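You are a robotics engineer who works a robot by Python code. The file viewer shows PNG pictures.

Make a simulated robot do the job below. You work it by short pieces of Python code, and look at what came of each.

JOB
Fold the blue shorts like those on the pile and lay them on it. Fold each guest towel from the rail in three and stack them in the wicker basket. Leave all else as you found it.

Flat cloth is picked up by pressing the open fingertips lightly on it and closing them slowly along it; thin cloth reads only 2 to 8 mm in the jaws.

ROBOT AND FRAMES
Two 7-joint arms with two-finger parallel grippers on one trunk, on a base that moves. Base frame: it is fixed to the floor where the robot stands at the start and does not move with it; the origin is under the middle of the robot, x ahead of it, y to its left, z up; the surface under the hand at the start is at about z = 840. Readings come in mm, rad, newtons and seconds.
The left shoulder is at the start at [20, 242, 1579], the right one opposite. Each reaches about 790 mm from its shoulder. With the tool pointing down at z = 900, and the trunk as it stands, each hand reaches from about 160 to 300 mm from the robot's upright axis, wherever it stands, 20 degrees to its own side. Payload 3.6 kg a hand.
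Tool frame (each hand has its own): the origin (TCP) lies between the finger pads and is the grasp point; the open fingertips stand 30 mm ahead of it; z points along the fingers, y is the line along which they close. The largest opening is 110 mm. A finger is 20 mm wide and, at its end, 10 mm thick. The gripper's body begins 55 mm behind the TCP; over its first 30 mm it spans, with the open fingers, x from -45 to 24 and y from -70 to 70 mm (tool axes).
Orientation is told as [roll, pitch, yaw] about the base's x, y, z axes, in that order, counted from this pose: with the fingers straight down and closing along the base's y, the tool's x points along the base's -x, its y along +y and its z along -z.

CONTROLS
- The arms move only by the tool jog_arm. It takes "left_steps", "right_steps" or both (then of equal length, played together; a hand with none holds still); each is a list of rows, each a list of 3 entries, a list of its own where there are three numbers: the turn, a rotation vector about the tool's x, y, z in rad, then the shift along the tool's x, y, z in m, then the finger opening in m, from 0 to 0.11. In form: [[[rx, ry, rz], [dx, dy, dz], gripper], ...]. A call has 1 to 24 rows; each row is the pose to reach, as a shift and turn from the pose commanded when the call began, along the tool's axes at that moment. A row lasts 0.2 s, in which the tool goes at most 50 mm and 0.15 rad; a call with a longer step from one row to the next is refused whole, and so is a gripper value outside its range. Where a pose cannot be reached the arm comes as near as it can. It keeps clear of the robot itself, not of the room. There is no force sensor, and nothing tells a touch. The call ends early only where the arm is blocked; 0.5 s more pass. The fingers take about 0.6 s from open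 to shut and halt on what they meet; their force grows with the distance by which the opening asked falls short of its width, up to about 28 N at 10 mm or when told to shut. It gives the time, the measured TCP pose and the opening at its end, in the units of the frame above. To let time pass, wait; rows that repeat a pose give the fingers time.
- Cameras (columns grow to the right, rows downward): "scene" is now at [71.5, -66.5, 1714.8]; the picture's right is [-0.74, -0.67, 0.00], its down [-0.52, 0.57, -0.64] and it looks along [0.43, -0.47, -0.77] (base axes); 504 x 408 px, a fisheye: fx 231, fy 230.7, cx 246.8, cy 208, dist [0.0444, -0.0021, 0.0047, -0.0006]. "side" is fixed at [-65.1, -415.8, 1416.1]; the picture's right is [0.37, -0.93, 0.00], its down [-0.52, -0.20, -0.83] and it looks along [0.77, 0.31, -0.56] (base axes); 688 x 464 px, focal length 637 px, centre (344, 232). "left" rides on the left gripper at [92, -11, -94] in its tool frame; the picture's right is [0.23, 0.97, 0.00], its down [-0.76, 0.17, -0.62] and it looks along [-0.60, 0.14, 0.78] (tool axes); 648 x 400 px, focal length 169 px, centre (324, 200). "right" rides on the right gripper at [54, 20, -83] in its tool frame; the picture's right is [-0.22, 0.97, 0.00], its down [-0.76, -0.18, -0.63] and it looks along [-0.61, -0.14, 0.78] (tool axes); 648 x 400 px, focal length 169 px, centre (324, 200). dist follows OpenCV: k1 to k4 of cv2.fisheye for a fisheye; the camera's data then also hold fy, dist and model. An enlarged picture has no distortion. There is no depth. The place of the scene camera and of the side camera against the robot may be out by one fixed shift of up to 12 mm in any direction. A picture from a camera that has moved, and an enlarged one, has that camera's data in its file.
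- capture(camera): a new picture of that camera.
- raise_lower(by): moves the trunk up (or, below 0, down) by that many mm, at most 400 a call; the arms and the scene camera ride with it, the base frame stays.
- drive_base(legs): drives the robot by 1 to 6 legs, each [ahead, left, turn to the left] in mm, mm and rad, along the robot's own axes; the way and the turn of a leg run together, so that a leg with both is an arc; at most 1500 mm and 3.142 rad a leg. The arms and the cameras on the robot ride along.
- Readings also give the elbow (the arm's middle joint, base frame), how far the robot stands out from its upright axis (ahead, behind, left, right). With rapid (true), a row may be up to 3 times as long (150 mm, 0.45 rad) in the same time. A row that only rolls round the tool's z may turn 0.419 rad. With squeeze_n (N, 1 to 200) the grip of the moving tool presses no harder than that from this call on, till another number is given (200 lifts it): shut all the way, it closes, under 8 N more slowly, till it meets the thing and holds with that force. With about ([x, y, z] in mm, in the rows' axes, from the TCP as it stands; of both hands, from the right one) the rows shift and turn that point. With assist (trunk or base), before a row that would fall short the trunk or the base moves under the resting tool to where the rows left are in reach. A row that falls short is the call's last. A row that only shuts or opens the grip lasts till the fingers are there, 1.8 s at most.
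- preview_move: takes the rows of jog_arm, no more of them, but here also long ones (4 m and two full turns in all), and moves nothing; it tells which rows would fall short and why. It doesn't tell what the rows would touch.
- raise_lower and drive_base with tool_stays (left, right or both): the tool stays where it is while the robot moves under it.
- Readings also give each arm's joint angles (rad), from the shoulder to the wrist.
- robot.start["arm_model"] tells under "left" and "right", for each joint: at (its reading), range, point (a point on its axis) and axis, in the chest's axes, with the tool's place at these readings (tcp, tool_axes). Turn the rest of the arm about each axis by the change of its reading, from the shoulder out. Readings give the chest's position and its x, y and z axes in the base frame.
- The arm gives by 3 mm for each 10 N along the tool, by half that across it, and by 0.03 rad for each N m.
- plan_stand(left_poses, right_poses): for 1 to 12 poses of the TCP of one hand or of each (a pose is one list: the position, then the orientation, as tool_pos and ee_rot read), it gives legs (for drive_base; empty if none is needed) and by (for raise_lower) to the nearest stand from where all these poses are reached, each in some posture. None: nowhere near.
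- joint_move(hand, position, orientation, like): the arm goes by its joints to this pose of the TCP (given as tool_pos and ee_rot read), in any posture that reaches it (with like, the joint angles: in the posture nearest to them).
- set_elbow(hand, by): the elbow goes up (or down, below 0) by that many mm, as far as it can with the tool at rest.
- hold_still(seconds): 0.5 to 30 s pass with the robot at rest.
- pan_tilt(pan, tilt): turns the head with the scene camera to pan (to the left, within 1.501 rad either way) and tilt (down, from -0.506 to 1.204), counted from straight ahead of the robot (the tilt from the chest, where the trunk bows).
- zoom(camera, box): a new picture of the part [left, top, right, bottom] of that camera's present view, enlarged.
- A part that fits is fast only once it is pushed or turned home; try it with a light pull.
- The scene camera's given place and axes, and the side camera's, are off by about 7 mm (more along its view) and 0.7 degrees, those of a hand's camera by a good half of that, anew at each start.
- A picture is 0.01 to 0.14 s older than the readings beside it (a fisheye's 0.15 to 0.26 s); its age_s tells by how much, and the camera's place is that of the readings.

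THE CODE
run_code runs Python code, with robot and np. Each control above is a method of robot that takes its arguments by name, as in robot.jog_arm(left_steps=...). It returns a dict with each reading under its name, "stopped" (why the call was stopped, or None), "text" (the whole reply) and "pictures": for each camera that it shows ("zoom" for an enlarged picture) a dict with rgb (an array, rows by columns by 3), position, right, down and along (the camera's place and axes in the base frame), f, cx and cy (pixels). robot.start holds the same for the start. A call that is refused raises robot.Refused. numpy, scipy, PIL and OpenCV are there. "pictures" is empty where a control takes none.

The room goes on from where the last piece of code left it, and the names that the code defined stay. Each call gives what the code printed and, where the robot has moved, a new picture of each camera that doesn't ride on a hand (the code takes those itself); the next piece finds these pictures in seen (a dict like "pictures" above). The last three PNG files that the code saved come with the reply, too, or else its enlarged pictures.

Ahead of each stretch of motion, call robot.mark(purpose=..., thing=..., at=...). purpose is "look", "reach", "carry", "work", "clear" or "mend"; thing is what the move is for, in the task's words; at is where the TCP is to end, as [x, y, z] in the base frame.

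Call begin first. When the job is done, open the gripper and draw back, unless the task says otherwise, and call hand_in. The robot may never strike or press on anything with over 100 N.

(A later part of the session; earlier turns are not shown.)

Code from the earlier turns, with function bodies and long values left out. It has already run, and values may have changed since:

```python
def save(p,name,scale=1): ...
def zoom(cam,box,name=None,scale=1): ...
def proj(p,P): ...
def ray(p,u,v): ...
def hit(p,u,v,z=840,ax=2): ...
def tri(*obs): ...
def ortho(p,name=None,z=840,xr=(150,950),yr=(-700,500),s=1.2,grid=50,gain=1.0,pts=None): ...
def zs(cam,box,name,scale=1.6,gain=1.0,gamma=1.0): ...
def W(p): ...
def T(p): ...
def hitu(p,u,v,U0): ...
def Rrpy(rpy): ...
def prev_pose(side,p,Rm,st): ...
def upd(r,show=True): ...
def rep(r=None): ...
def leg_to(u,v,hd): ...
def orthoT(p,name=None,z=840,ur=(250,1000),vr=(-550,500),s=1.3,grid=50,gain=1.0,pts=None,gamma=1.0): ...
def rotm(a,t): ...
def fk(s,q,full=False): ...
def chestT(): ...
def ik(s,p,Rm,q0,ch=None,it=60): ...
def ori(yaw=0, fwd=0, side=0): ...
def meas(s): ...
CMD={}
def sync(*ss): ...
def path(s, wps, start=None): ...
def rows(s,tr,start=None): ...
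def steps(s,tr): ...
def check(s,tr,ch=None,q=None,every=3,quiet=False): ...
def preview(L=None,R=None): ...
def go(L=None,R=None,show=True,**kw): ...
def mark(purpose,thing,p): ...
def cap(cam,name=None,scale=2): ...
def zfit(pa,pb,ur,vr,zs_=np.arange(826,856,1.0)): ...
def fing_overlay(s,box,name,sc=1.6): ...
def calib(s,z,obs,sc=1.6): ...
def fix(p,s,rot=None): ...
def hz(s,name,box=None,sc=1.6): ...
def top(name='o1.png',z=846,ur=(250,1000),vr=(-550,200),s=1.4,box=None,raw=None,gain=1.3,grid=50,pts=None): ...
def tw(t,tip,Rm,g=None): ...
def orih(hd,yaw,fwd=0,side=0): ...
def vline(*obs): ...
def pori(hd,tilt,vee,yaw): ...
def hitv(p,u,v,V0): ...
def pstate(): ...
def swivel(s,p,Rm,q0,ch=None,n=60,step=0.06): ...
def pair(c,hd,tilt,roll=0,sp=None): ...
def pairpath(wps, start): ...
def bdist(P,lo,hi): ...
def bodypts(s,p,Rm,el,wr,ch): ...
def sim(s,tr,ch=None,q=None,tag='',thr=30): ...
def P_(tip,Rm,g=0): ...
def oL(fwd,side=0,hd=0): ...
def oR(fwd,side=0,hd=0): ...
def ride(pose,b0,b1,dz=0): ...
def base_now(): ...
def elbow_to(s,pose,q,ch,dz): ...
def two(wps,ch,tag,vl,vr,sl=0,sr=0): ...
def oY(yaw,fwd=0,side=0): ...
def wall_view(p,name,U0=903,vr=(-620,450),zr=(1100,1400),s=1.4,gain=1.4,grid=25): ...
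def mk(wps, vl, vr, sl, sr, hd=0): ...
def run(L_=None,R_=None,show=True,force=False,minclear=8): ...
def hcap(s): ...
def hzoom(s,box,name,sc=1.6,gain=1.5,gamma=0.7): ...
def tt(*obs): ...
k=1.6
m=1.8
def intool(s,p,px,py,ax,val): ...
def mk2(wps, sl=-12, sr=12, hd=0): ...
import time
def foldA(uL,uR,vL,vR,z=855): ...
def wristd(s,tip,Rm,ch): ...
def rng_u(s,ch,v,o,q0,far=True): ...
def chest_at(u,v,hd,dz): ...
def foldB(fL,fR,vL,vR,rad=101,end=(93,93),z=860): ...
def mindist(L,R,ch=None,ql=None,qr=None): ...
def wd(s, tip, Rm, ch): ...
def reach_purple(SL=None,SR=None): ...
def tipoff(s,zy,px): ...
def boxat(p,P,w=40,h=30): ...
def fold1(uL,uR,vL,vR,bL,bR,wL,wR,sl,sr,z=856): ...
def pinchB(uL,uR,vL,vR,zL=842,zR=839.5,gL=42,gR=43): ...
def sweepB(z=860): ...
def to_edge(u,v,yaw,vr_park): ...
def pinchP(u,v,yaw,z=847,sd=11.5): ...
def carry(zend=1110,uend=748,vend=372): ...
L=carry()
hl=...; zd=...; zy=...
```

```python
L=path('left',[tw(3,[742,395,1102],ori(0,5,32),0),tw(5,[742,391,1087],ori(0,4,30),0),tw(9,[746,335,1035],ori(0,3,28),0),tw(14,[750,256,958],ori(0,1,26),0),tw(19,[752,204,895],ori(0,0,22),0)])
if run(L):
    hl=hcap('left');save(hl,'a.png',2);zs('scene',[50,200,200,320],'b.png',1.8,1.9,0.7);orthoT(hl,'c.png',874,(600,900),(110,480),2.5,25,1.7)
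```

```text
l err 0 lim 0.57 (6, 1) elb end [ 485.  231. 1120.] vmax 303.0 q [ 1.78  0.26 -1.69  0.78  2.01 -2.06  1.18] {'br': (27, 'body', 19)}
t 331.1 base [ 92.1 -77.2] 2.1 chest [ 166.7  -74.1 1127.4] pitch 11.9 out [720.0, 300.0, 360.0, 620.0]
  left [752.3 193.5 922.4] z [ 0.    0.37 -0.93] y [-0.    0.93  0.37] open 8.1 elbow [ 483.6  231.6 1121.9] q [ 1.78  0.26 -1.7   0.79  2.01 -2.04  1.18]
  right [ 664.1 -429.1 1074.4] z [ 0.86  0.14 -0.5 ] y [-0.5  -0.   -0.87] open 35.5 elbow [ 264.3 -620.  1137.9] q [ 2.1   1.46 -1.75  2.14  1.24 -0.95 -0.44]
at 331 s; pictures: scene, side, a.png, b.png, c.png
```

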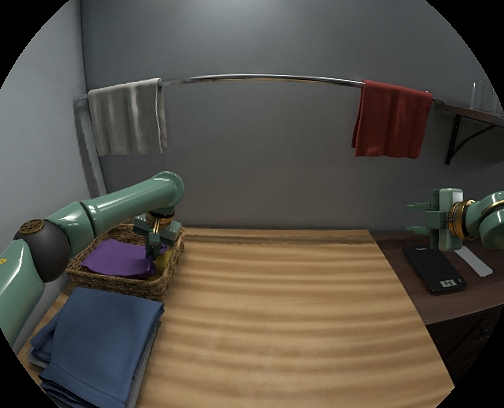

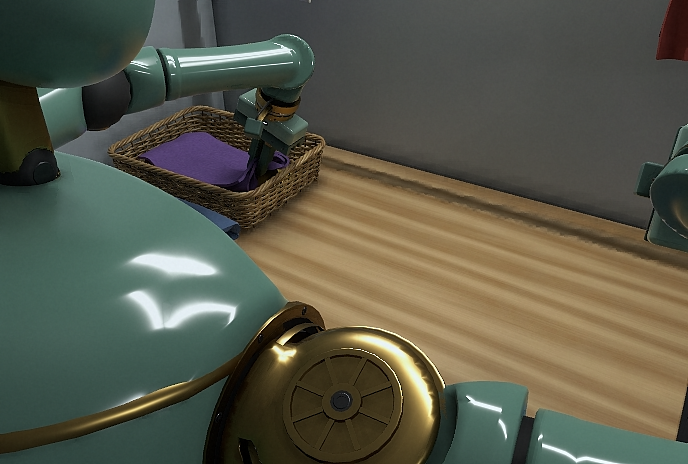

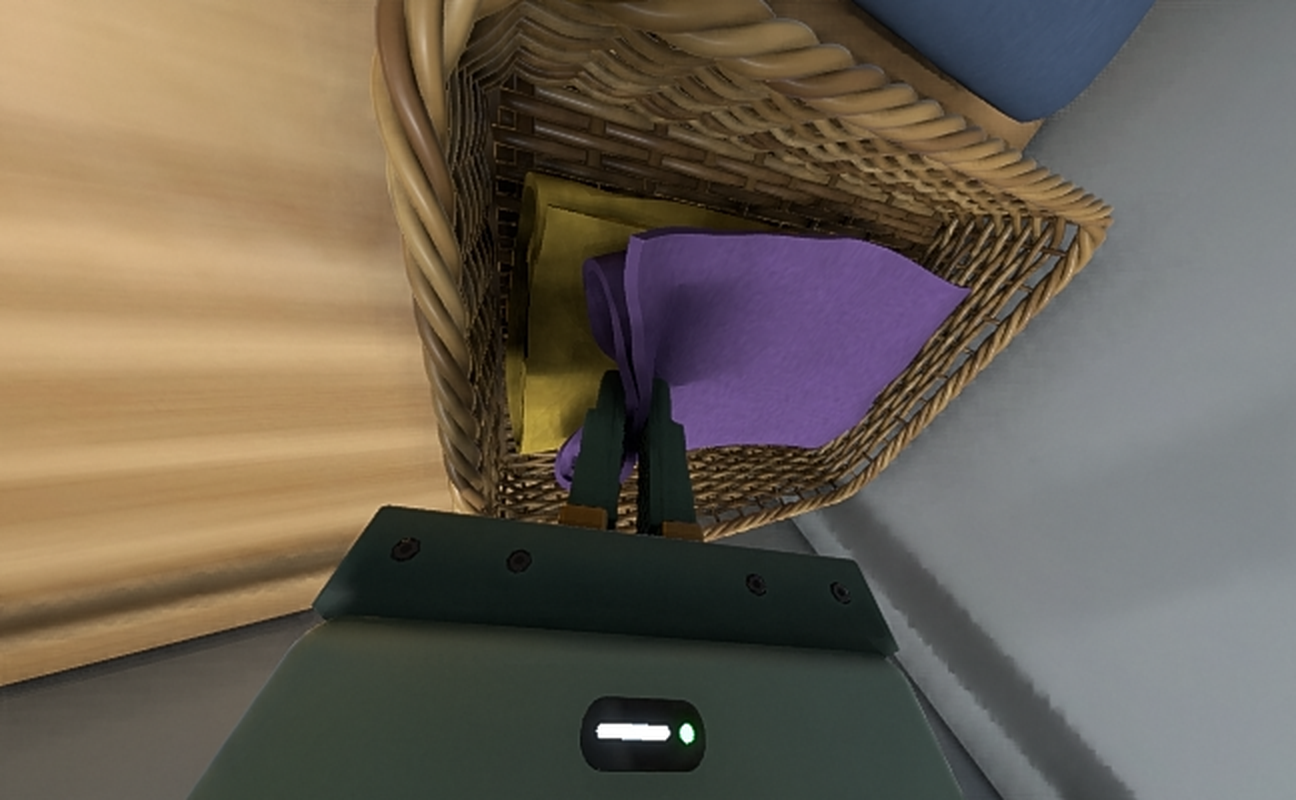

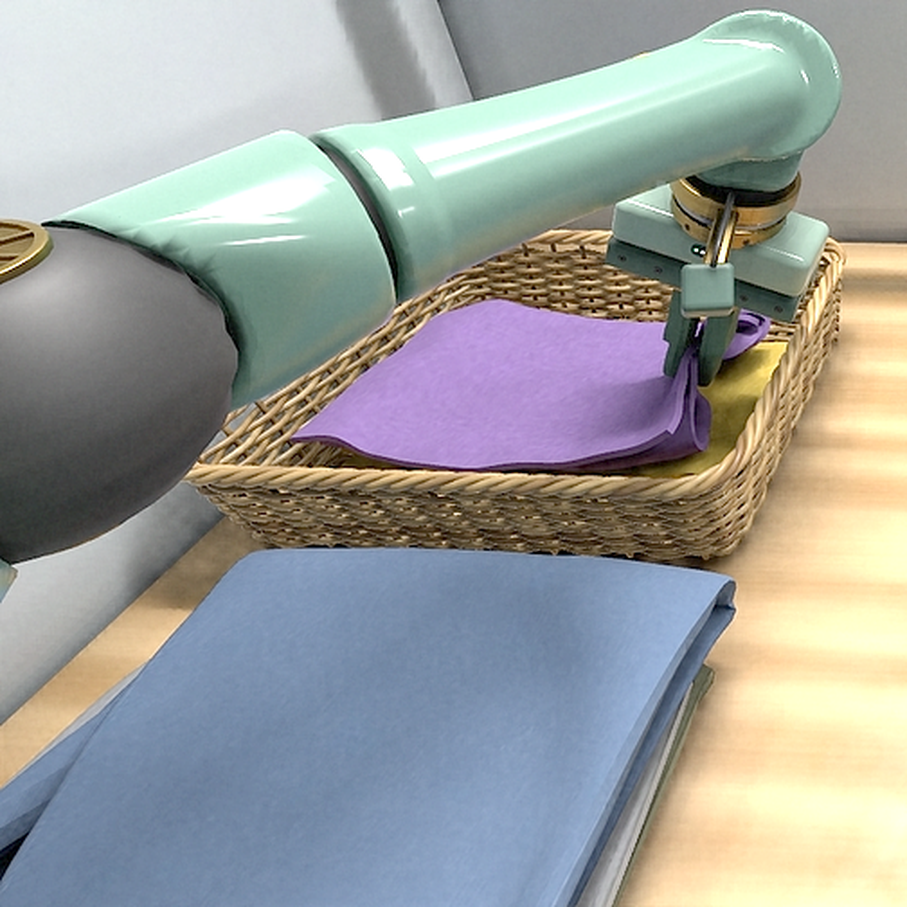

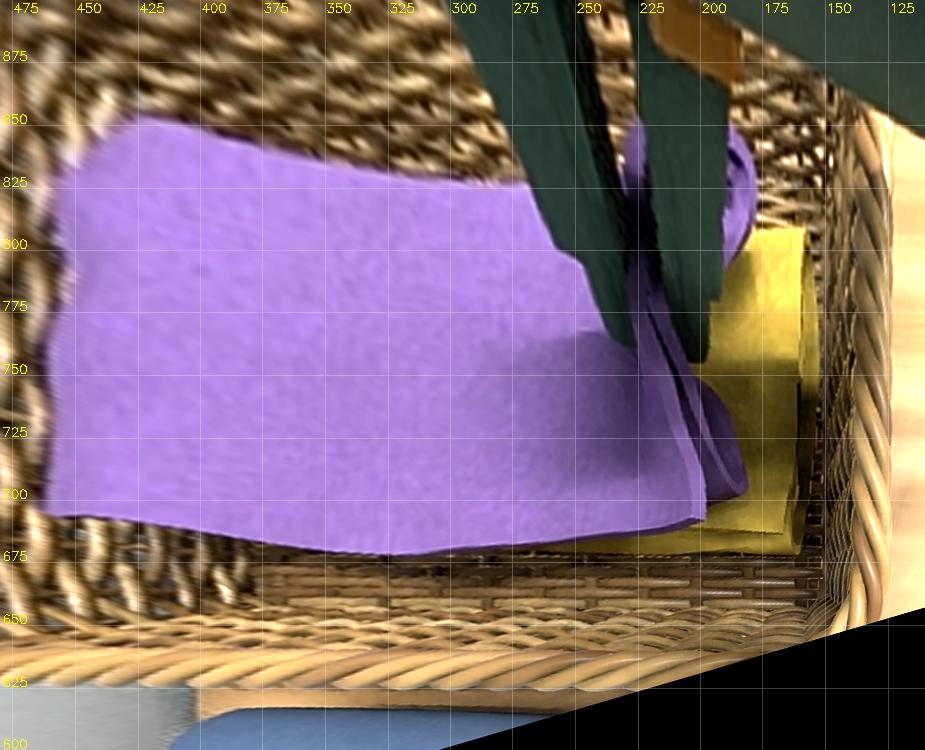

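```python
zy=zs('scene',[50,200,200,320],'b.png',1.8,1.9,0.7);zd=zs('side',[105,100,330,230],'c.png',1.7,1.9,0.7)
print('near left',tt((zy,292/m,438/m),(hl,968/2,290/2)),'far left',tt((zy,497/m,299/m),(hl,820/2,447/2)))
print('near right B',tt((zy,676/m,425/m),(hl,637/2,238/2)),'near fold',tt((zy,703/m,448/m),(hl,590/2,260/2)),'far fold',tt((zy,770/m,322/m),(hl,558/2,475/2)))
```

```text
near left (array([691.5, 426. , 887.3]), [0.3, 0.3]) far left (array([817.1, 374.9, 897.7]), [0.4, 0.4])
near right B (array([682.5, 182.4, 915.7]), [0.3, 0.3]) near fold (array([701.6, 182.3, 877.9]), [0.1, 0.1]) far fold (array([802.3, 173.6, 895.2]), [1.0, 1.0])
at 331 s; pictures: b.png, c.png
```

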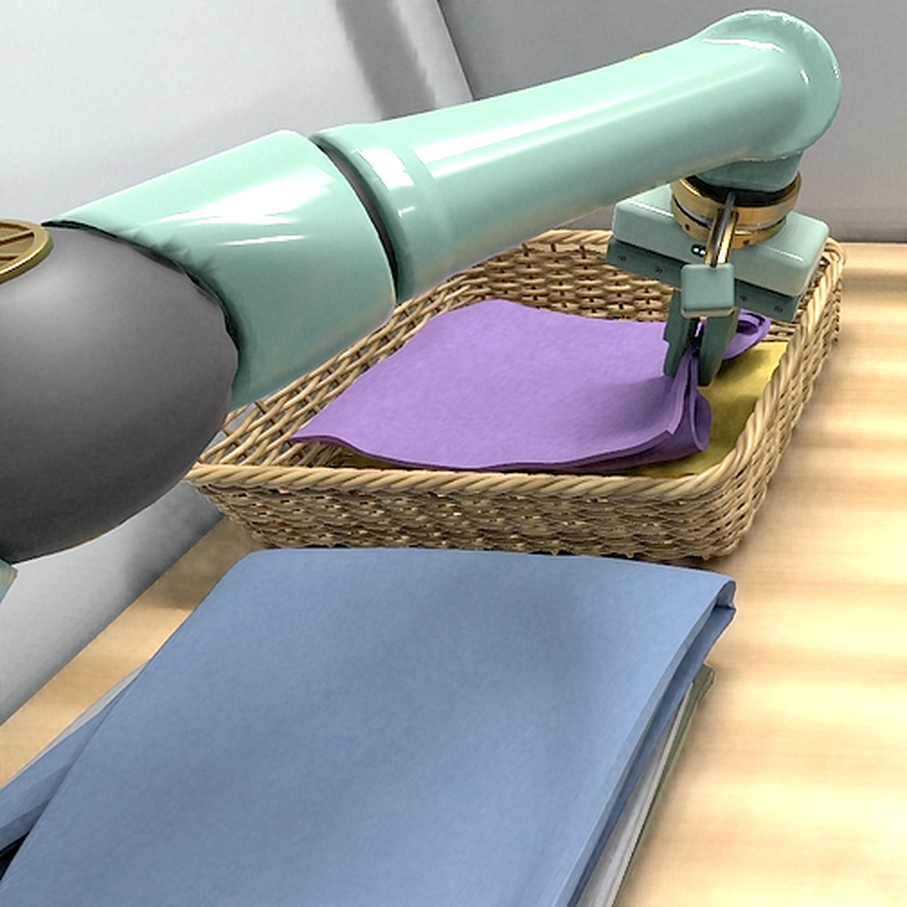

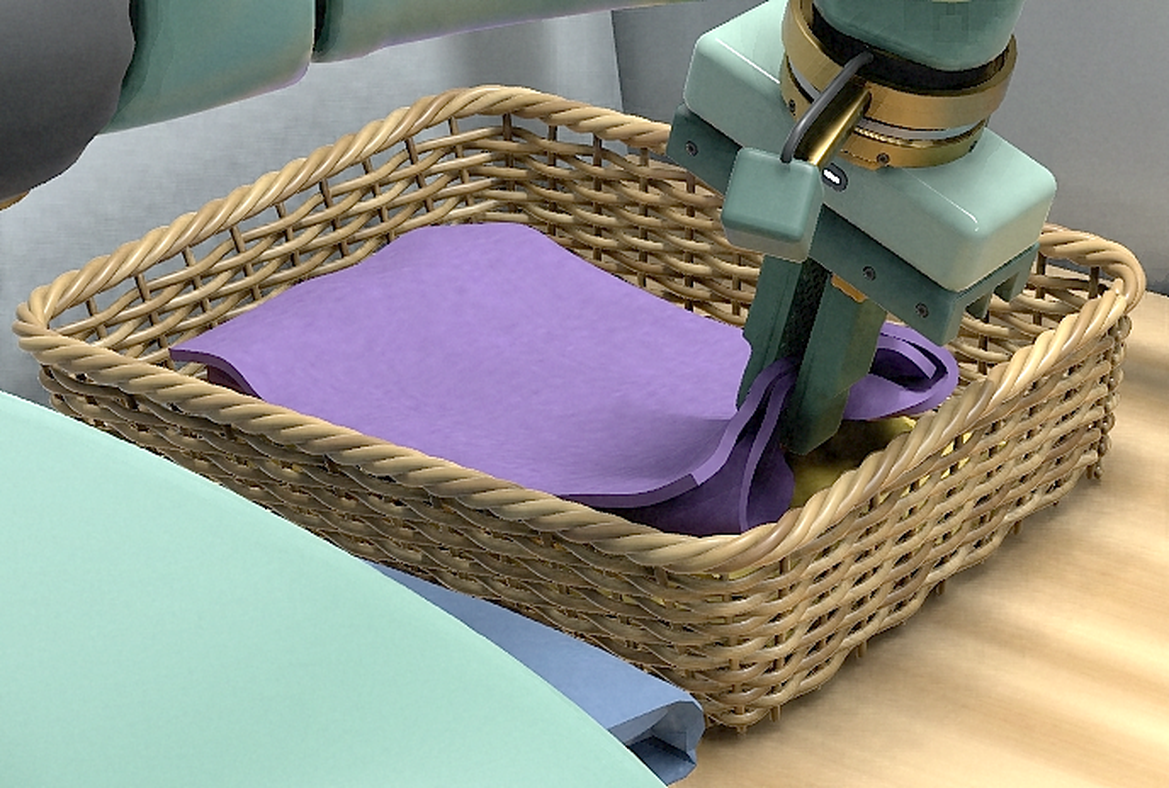

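```python
zl=hzoom('left',[375,175,465,245],'a.png',1.6,2.2,0.6);zq=zs('scene',[95,228,135,262],'b.png',1.8,2.2,0.6);zd=zs('side',[165,120,235,165],'c.png',1.6,2.2,0.6)
```

```text
at 331 s; pictures: a.png, b.png, c.png
```

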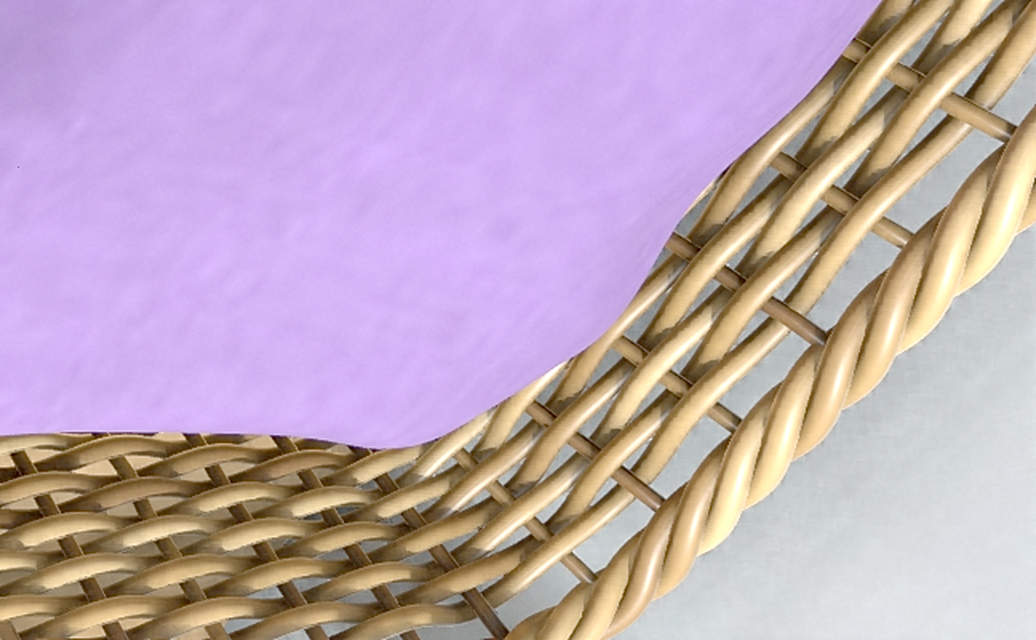

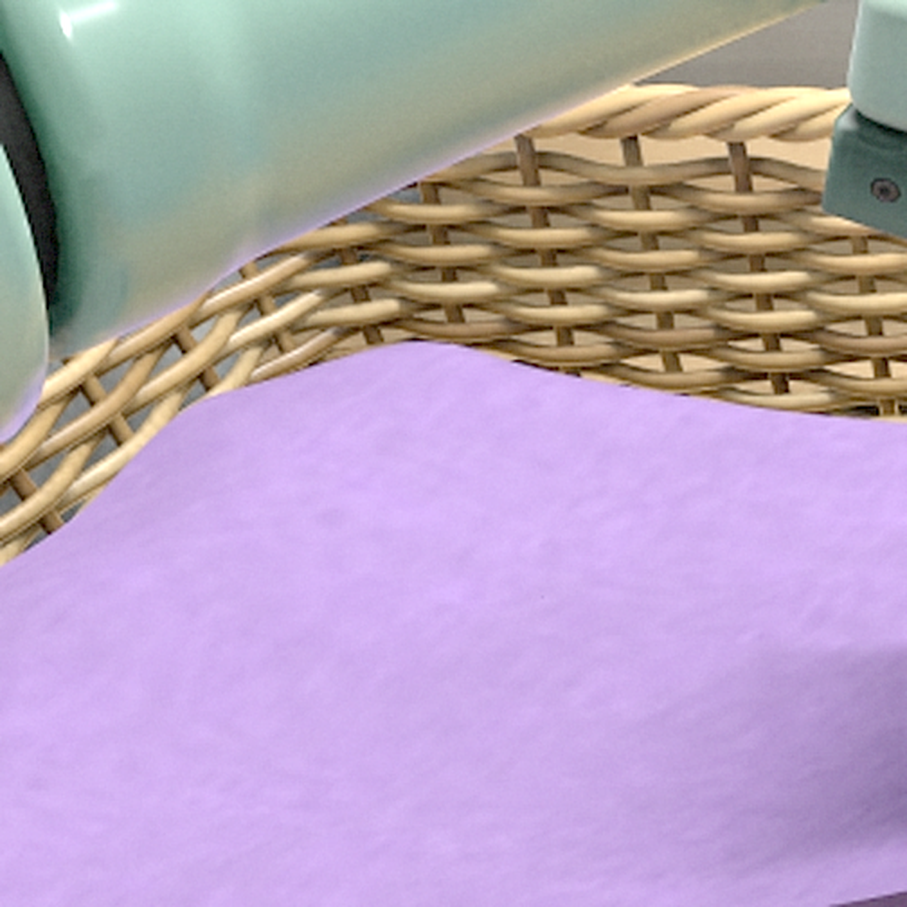

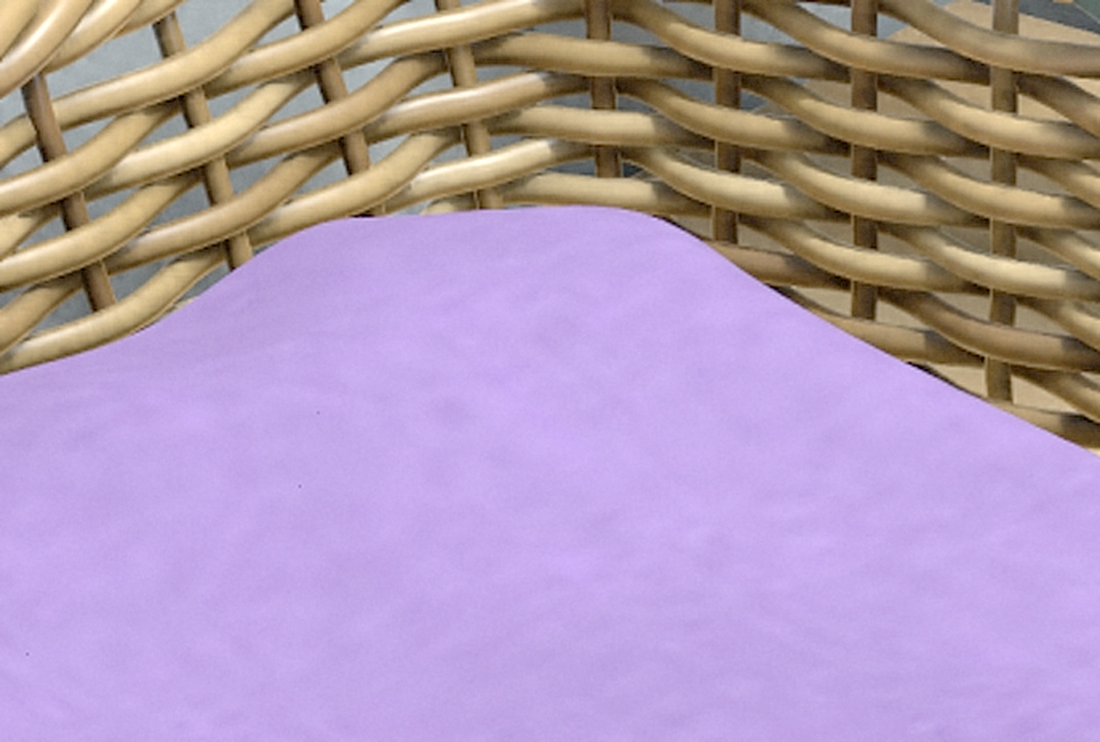

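```python
L=path('left',[tw(5,[753,188,894],ori(0,0,18),0)])
if run(L):
    hl=hcap('left');zs('scene',[50,200,200,320],'b.png',1.8,1.9,0.7);orthoT(hl,'c.png',884,(600,900),(110,480),2.5,25,1.7);zd=zs('side',[105,100,330,230],'a.png',1.7,1.9,0.7)
```

```text
l err 0 lim 0.65 (2, 5) elb end [ 485.  228. 1121.] vmax 230.0 q [ 1.78  0.25 -1.67  0.77  2.04 -2.03  1.16] {'br': (28, 'body', 1)}
t 332.5 base [ 92.1 -77.2] 2.1 chest [ 166.7  -74.1 1127.4] pitch 11.9 out [720.0, 300.0, 360.0, 620.0]
  left [753.4 179.7 922.6] z [ 0.    0.31 -0.95] y [-0.    0.95  0.31] open 7.9 elbow [ 484.8  229.7 1121.2] q [ 1.78  0.26 -1.67  0.78  2.04 -2.02  1.16]
  right [ 664.1 -429.1 1074.4] z [ 0.86  0.14 -0.5 ] y [-0.5  -0.   -0.87] open 35.5 elbow [ 264.3 -620.  1137.9] q [ 2.1   1.46 -1.75  2.14  1.24 -0.95 -0.44]
at 333 s; pictures: scene, side, b.png, c.png, a.png
```

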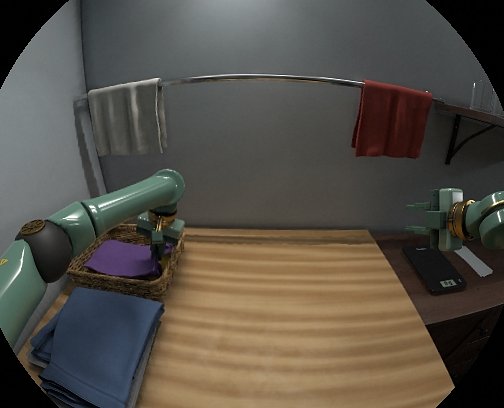

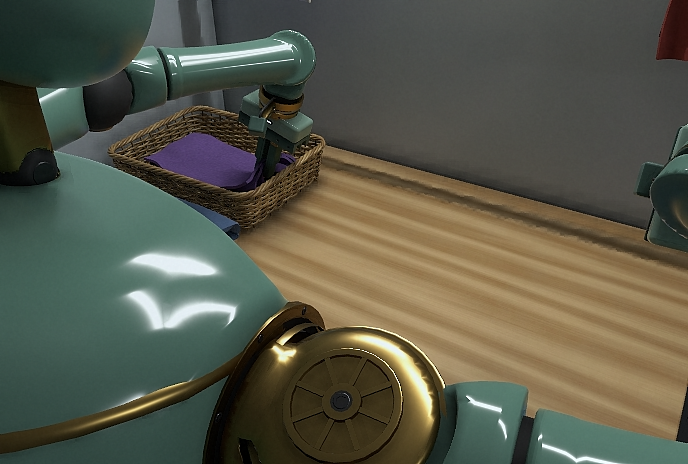

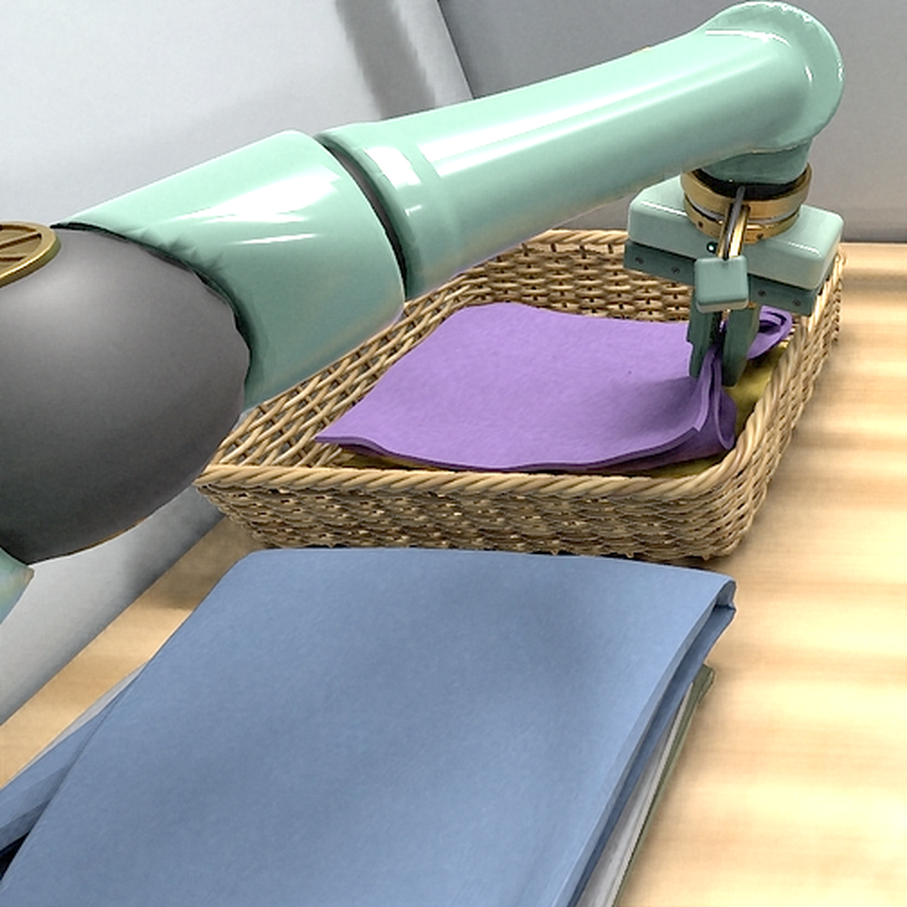

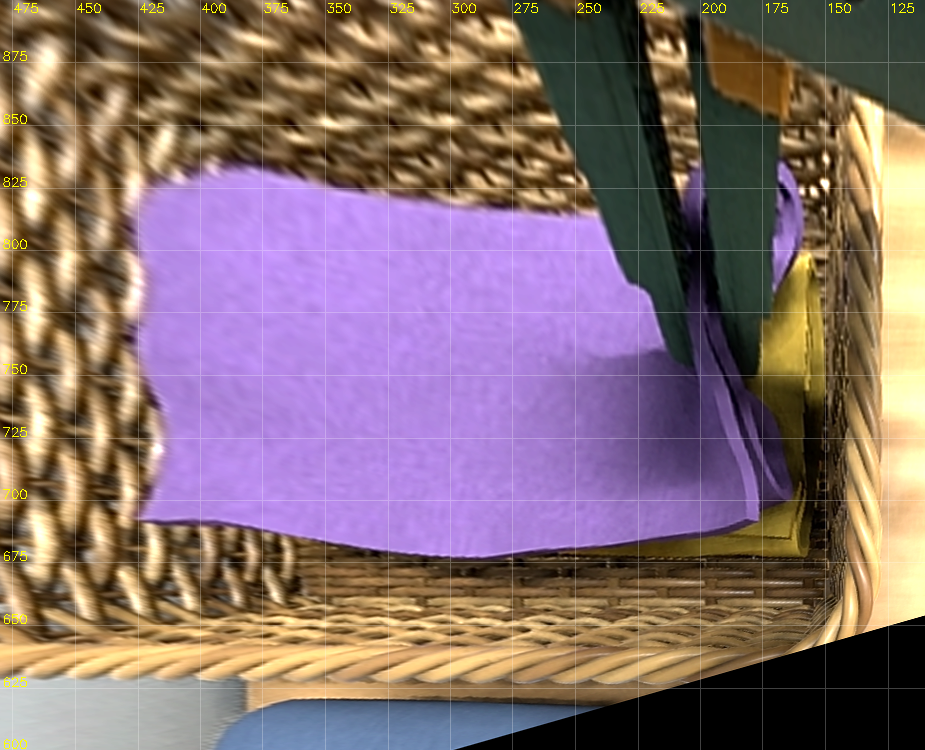

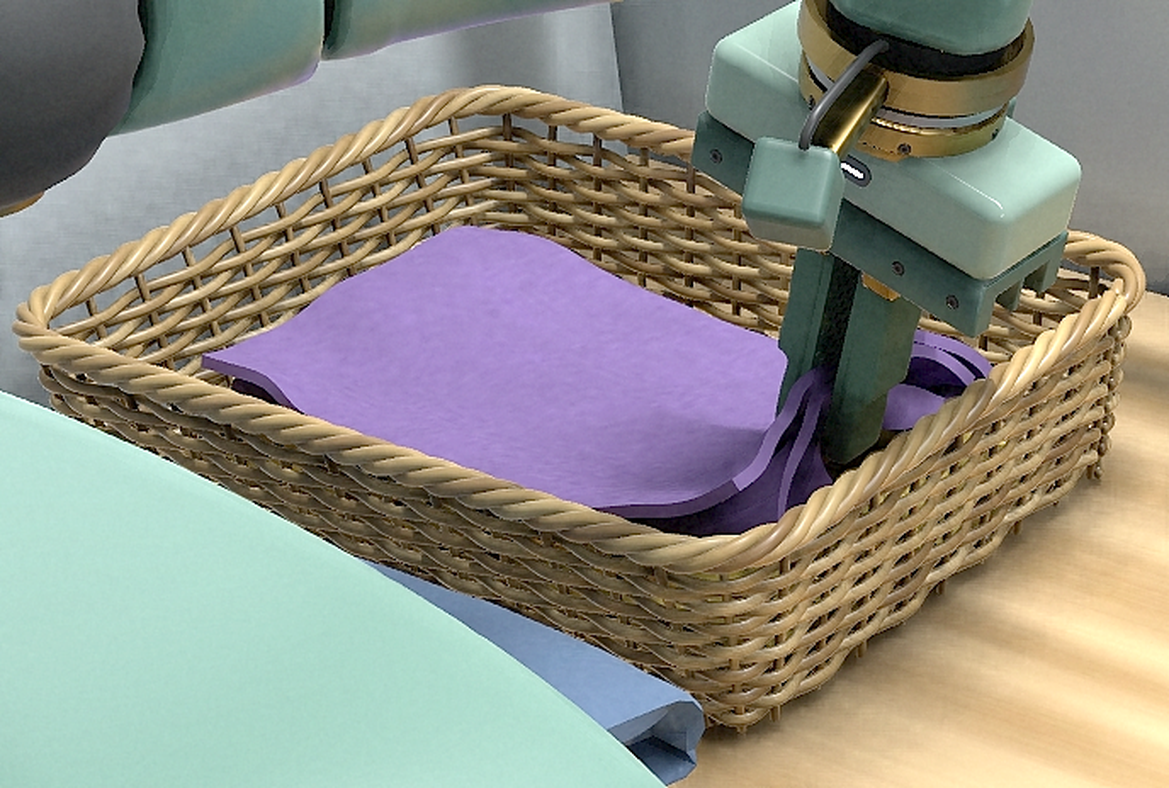

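```python
L=path('left',[tw(6,[750,250,962],ori(0,2,19),0),tw(11,[747,328,1045],ori(0,6,16),0),tw(17,[744,392,1116],ori(0,10,13),0)])
sim('left',L);print(wd('left',[744,392,1116],ori(0,10,13),chestT()))
mark('mend','purple guest towel',L[-1][0])
if run(L):
    time.sleep(2)
    hl=hcap('left');save(hl,'a.png',2);zy=zs('scene',[30,130,200,320],'b.png',1.8,1.9,0.7);zd=zs('side',[90,0,340,240],'c.png',1.6,1.9,0.7)
```

```text
l err 0 lim 0.53 (4, 17) elb end [ 438.  311. 1223.] vmax 319.0 q [ 2.14  0.53 -1.55  0.56  2.1  -2.19  0.72] {}
593.0310558082247
   l err 0 lim 0.53 (4, 17) elb end [ 438.  311. 1223.] vmax 319.0 q [ 2.14  0.53 -1.55  0.56  2.1  -2.19  0.72] {}
t 336.2 base [ 92.1 -77.2] 2.1 chest [ 166.3  -74.2 1128.3] pitch 11.9 out [700.0, 300.0, 480.0, 620.0]
  left [ 738.4  385.8 1144.8] z [ 0.17  0.23 -0.96] y [-0.04  0.97  0.23] open 7.9 elbow [ 437.6  312.1 1222.9] q [ 2.13  0.54 -1.52  0.57  2.08 -2.2   0.73]
  right [ 664.  -429.1 1074.5] z [ 0.86  0.14 -0.5 ] y [-0.5  -0.   -0.87] open 35.5 elbow [ 264.4 -620.1 1138.9] q [ 2.09  1.46 -1.75  2.14  1.24 -0.95 -0.44]
at 338 s; pictures: scene, side, a.png, b.png, c.png
```

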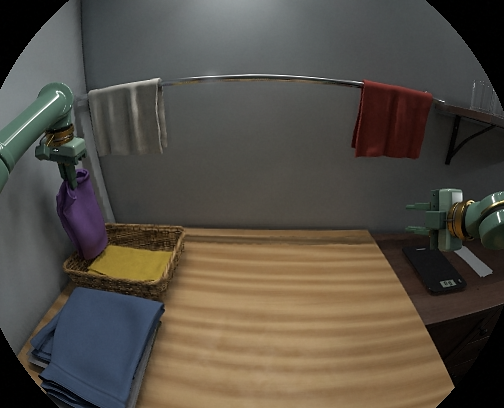

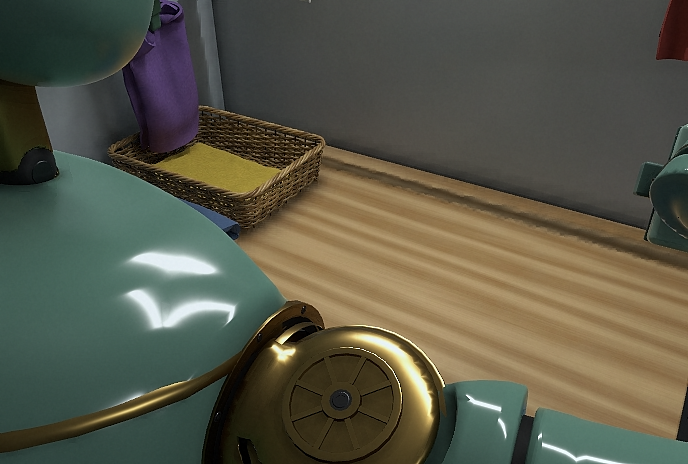

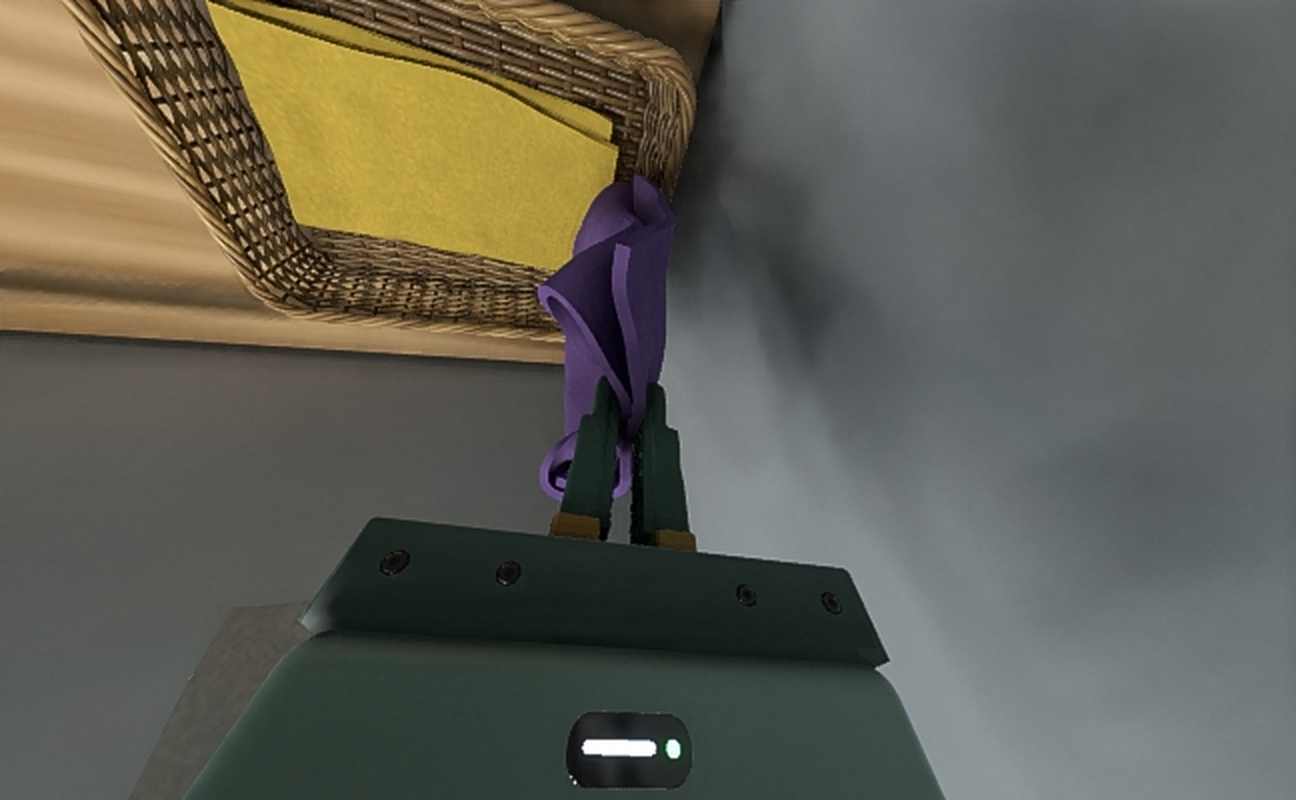

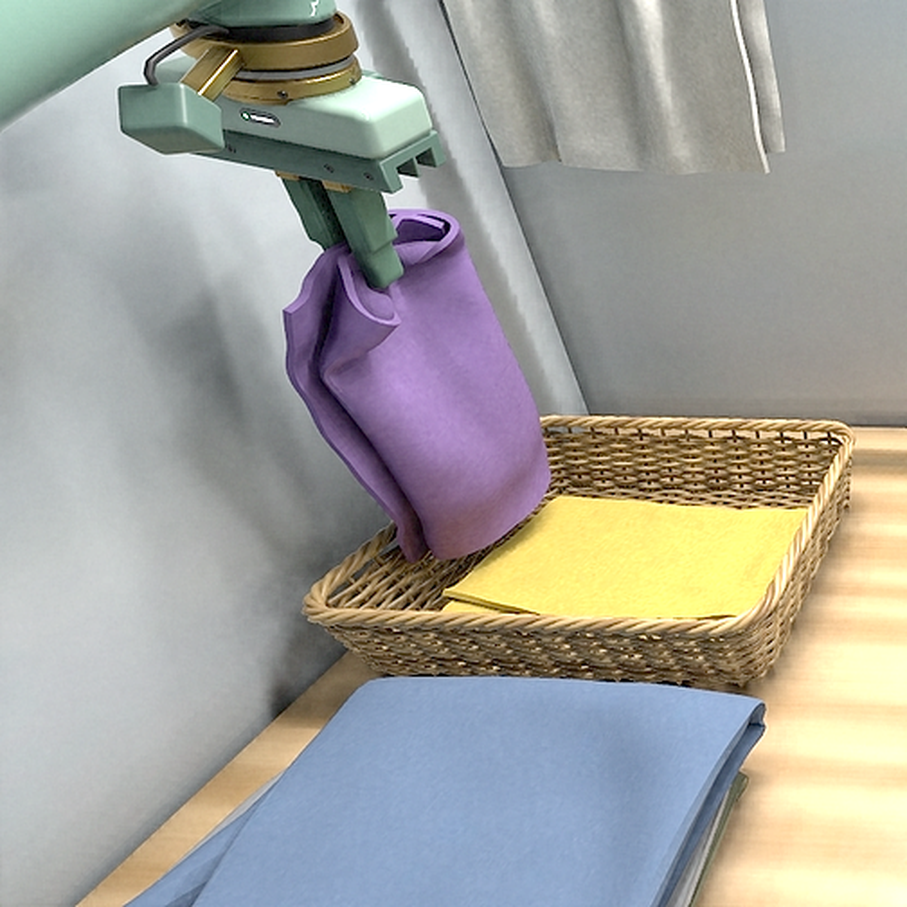

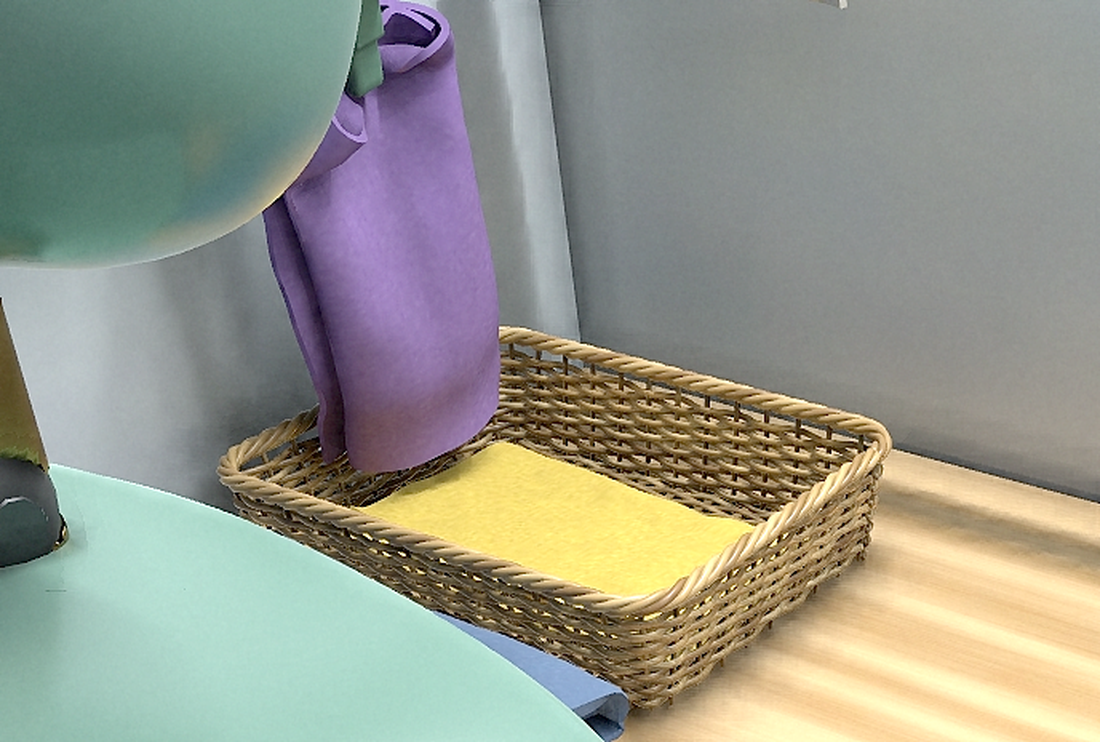

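```python
print('B corner',tt((zy,411/m,563/m),(hl,636/2,176/2)),tt((zd,325/k,463/k),(hl,636/2,176/2)))
print('near fold',tt((zy,440/m,558/m),(hl,620/2,183/2)),tt((zd,358/k,470/k),(hl,620/2,183/2)))
print('far',tt((zy,549/m,490/m),(hl,574/2,255/2)),tt((zd,497/k,412/k),(hl,574/2,255/2)),tt((zy,549/m,490/m),(zd,497/k,412/k)))
for V0 in (385,395,405): print(V0,hitv(zy,549/m,490/m,V0),hitv(zy,500/m,540/m,V0),'side',hitv(zd,497/k,412/k,V0),hitv(zd,430/k,462/k,V0))
```

```text
B corner (array([713. , 428.8, 894.5]), [4.7, 4.7]) (array([712.9, 427.6, 897.7]), [3.8, 3.8])
near fold (array([722.7, 417. , 890. ]), [3.9, 3.9]) (array([723.8, 415.9, 891.2]), [2.2, 2.2])
far (array([795. , 382. , 894.8]), [1.5, 1.5]) (array([794. , 378.5, 905.5]), [6.4, 6.4]) (array([759.7, 341.9, 929.3]), [4.6, 4.6])
385 [800.1 385.  892. ] [738.8 385.  891.3] side [808.9 385.  901.3] [748.9 385.  893. ]
395 [811. 395. 883.] [748.3 395.  882.4] side [818.9 395.  894.9] [758.2 395.  886.5]
405 [821.9 405.  874.1] [757.8 405.  873.4] side [828.9 405.  888.5] [767.4 405.  880. ]
at 338 s; pictures: none, as the robot has not moved
```

```python
L=path('left',[tw(3,[739,393,1104],ori(12,8,14),0),tw(6,[740,362,1084],ori(12,6,16),0),tw(10,[745,304,1025],ori(8,3,19),0),tw(14,[750,241,952],ori(3,1,20),0),tw(19,[753,195,895],ori(0,0,19),0)])
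mark('carry','purple guest towel',L[-1][0])
if run(L):
    hl=hcap('left');zy=zs('scene',[50,200,200,320],'b.png',1.8,1.9,0.7);orthoT(hl,'c.png',884,(600,900),(110,480),2.5,25,1.7);zd=zs('side',[105,100,330,230],'a.png',1.7,1.9,0.7)
```

```text
l err 0 lim 0.53 (4, 1) elb end [ 484.  230. 1117.] vmax 316.0 q [ 1.76  0.26 -1.62  0.77  2.   -2.06  1.17] {'wall': (28, 'body', 2)}
t 342.1 base [ 92.1 -77.2] 2.1 chest [ 166.5  -74.4 1128. ] pitch 11.9 out [720.0, 300.0, 360.0, 620.0]
  left [752.7 185.9 923.7] z [ 0.    0.33 -0.95] y [0.   0.95 0.33] open 7.9 elbow [ 483.4  232.5 1121.1] q [ 1.77  0.27 -1.66  0.79  2.02 -2.04  1.16]
  right [ 664.  -429.2 1074.4] z [ 0.86  0.14 -0.5 ] y [-0.5  -0.   -0.87] open 35.5 elbow [ 264.4 -620.1 1138.9] q [ 2.09  1.46 -1.75  2.14  1.24 -0.95 -0.44]
at 342 s; pictures: scene, side, b.png, c.png, a.png
```

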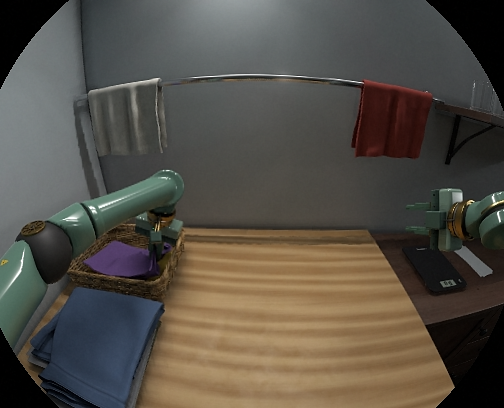

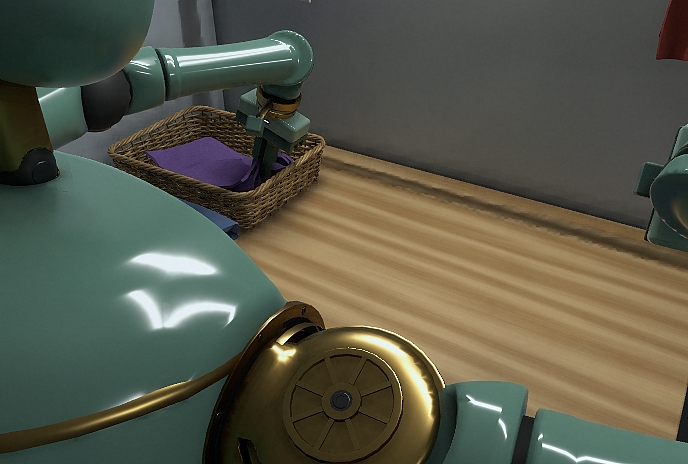

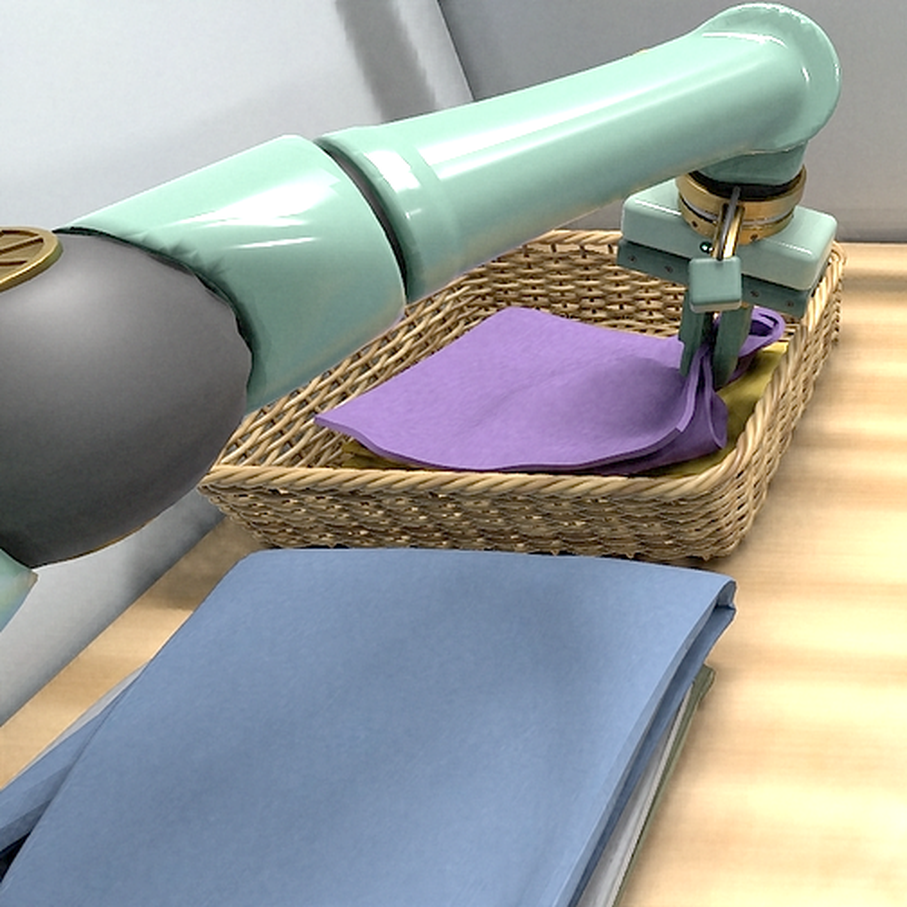

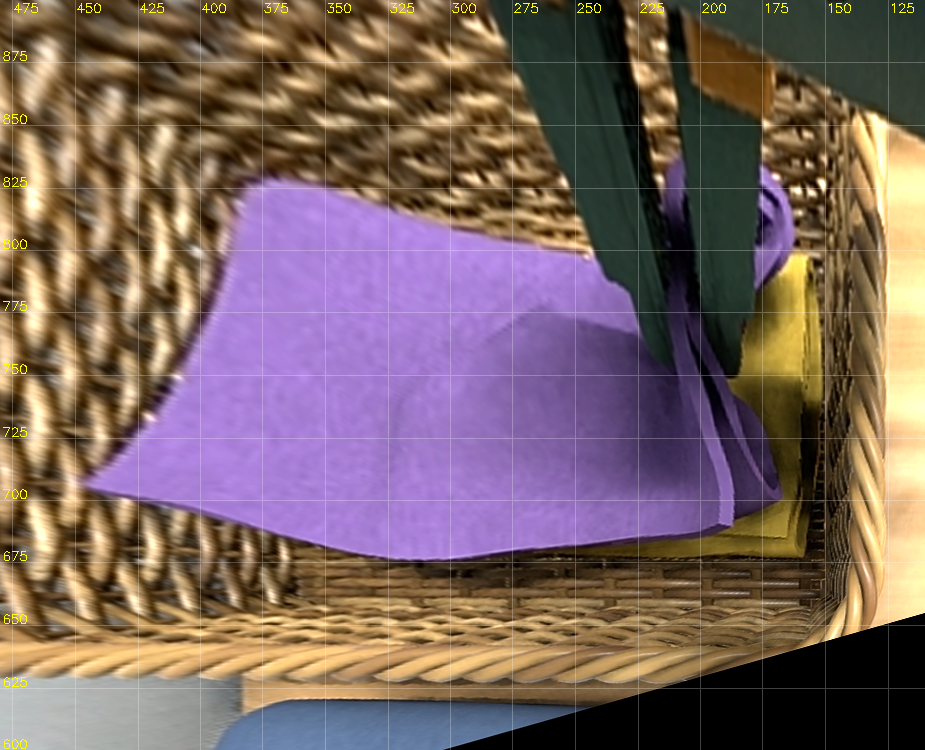

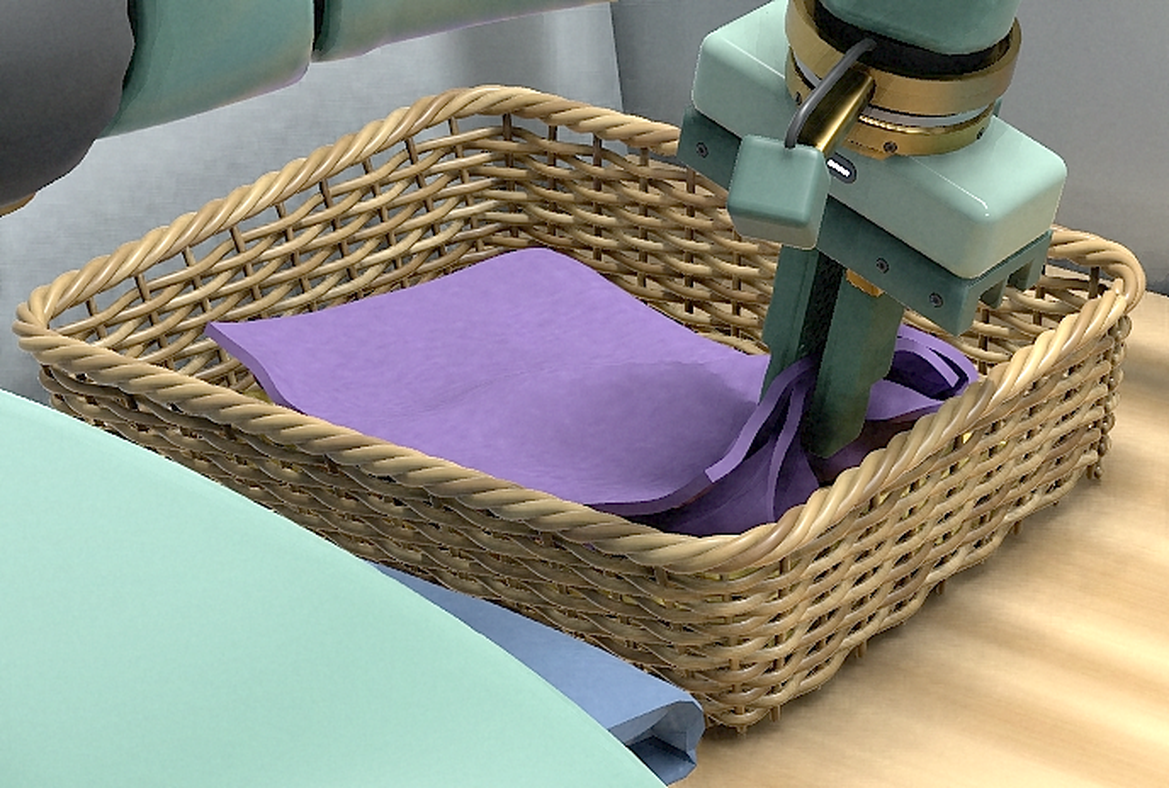

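```python
def opx(p,u,v,z): return (p,*proj(p,W([u,v,z])))
print('near left B',tt((zy,316/m,418/m),opx(hl,706,447,884)),'far left',tt((zy,513/m,308/m),opx(hl,828,378,884)))
print('far edge near hand',tt((zy,678/m,338/m),opx(hl,797,247,884)))
save(hl,'a.png',2);zl=hzoom('left',[260,90,500,260],'b.png',1.7,2.0,0.65)
```

```text
near left B (array([701.1, 416.5, 895.8]), [0.7, 0.7]) far left (array([821.1, 369.4, 887.7]), [1.1, 1.1])
far edge near hand (array([742.7, 205.3, 930.9]), [2.1, 2.1])
at 342 s; pictures: a.png, b.png
```

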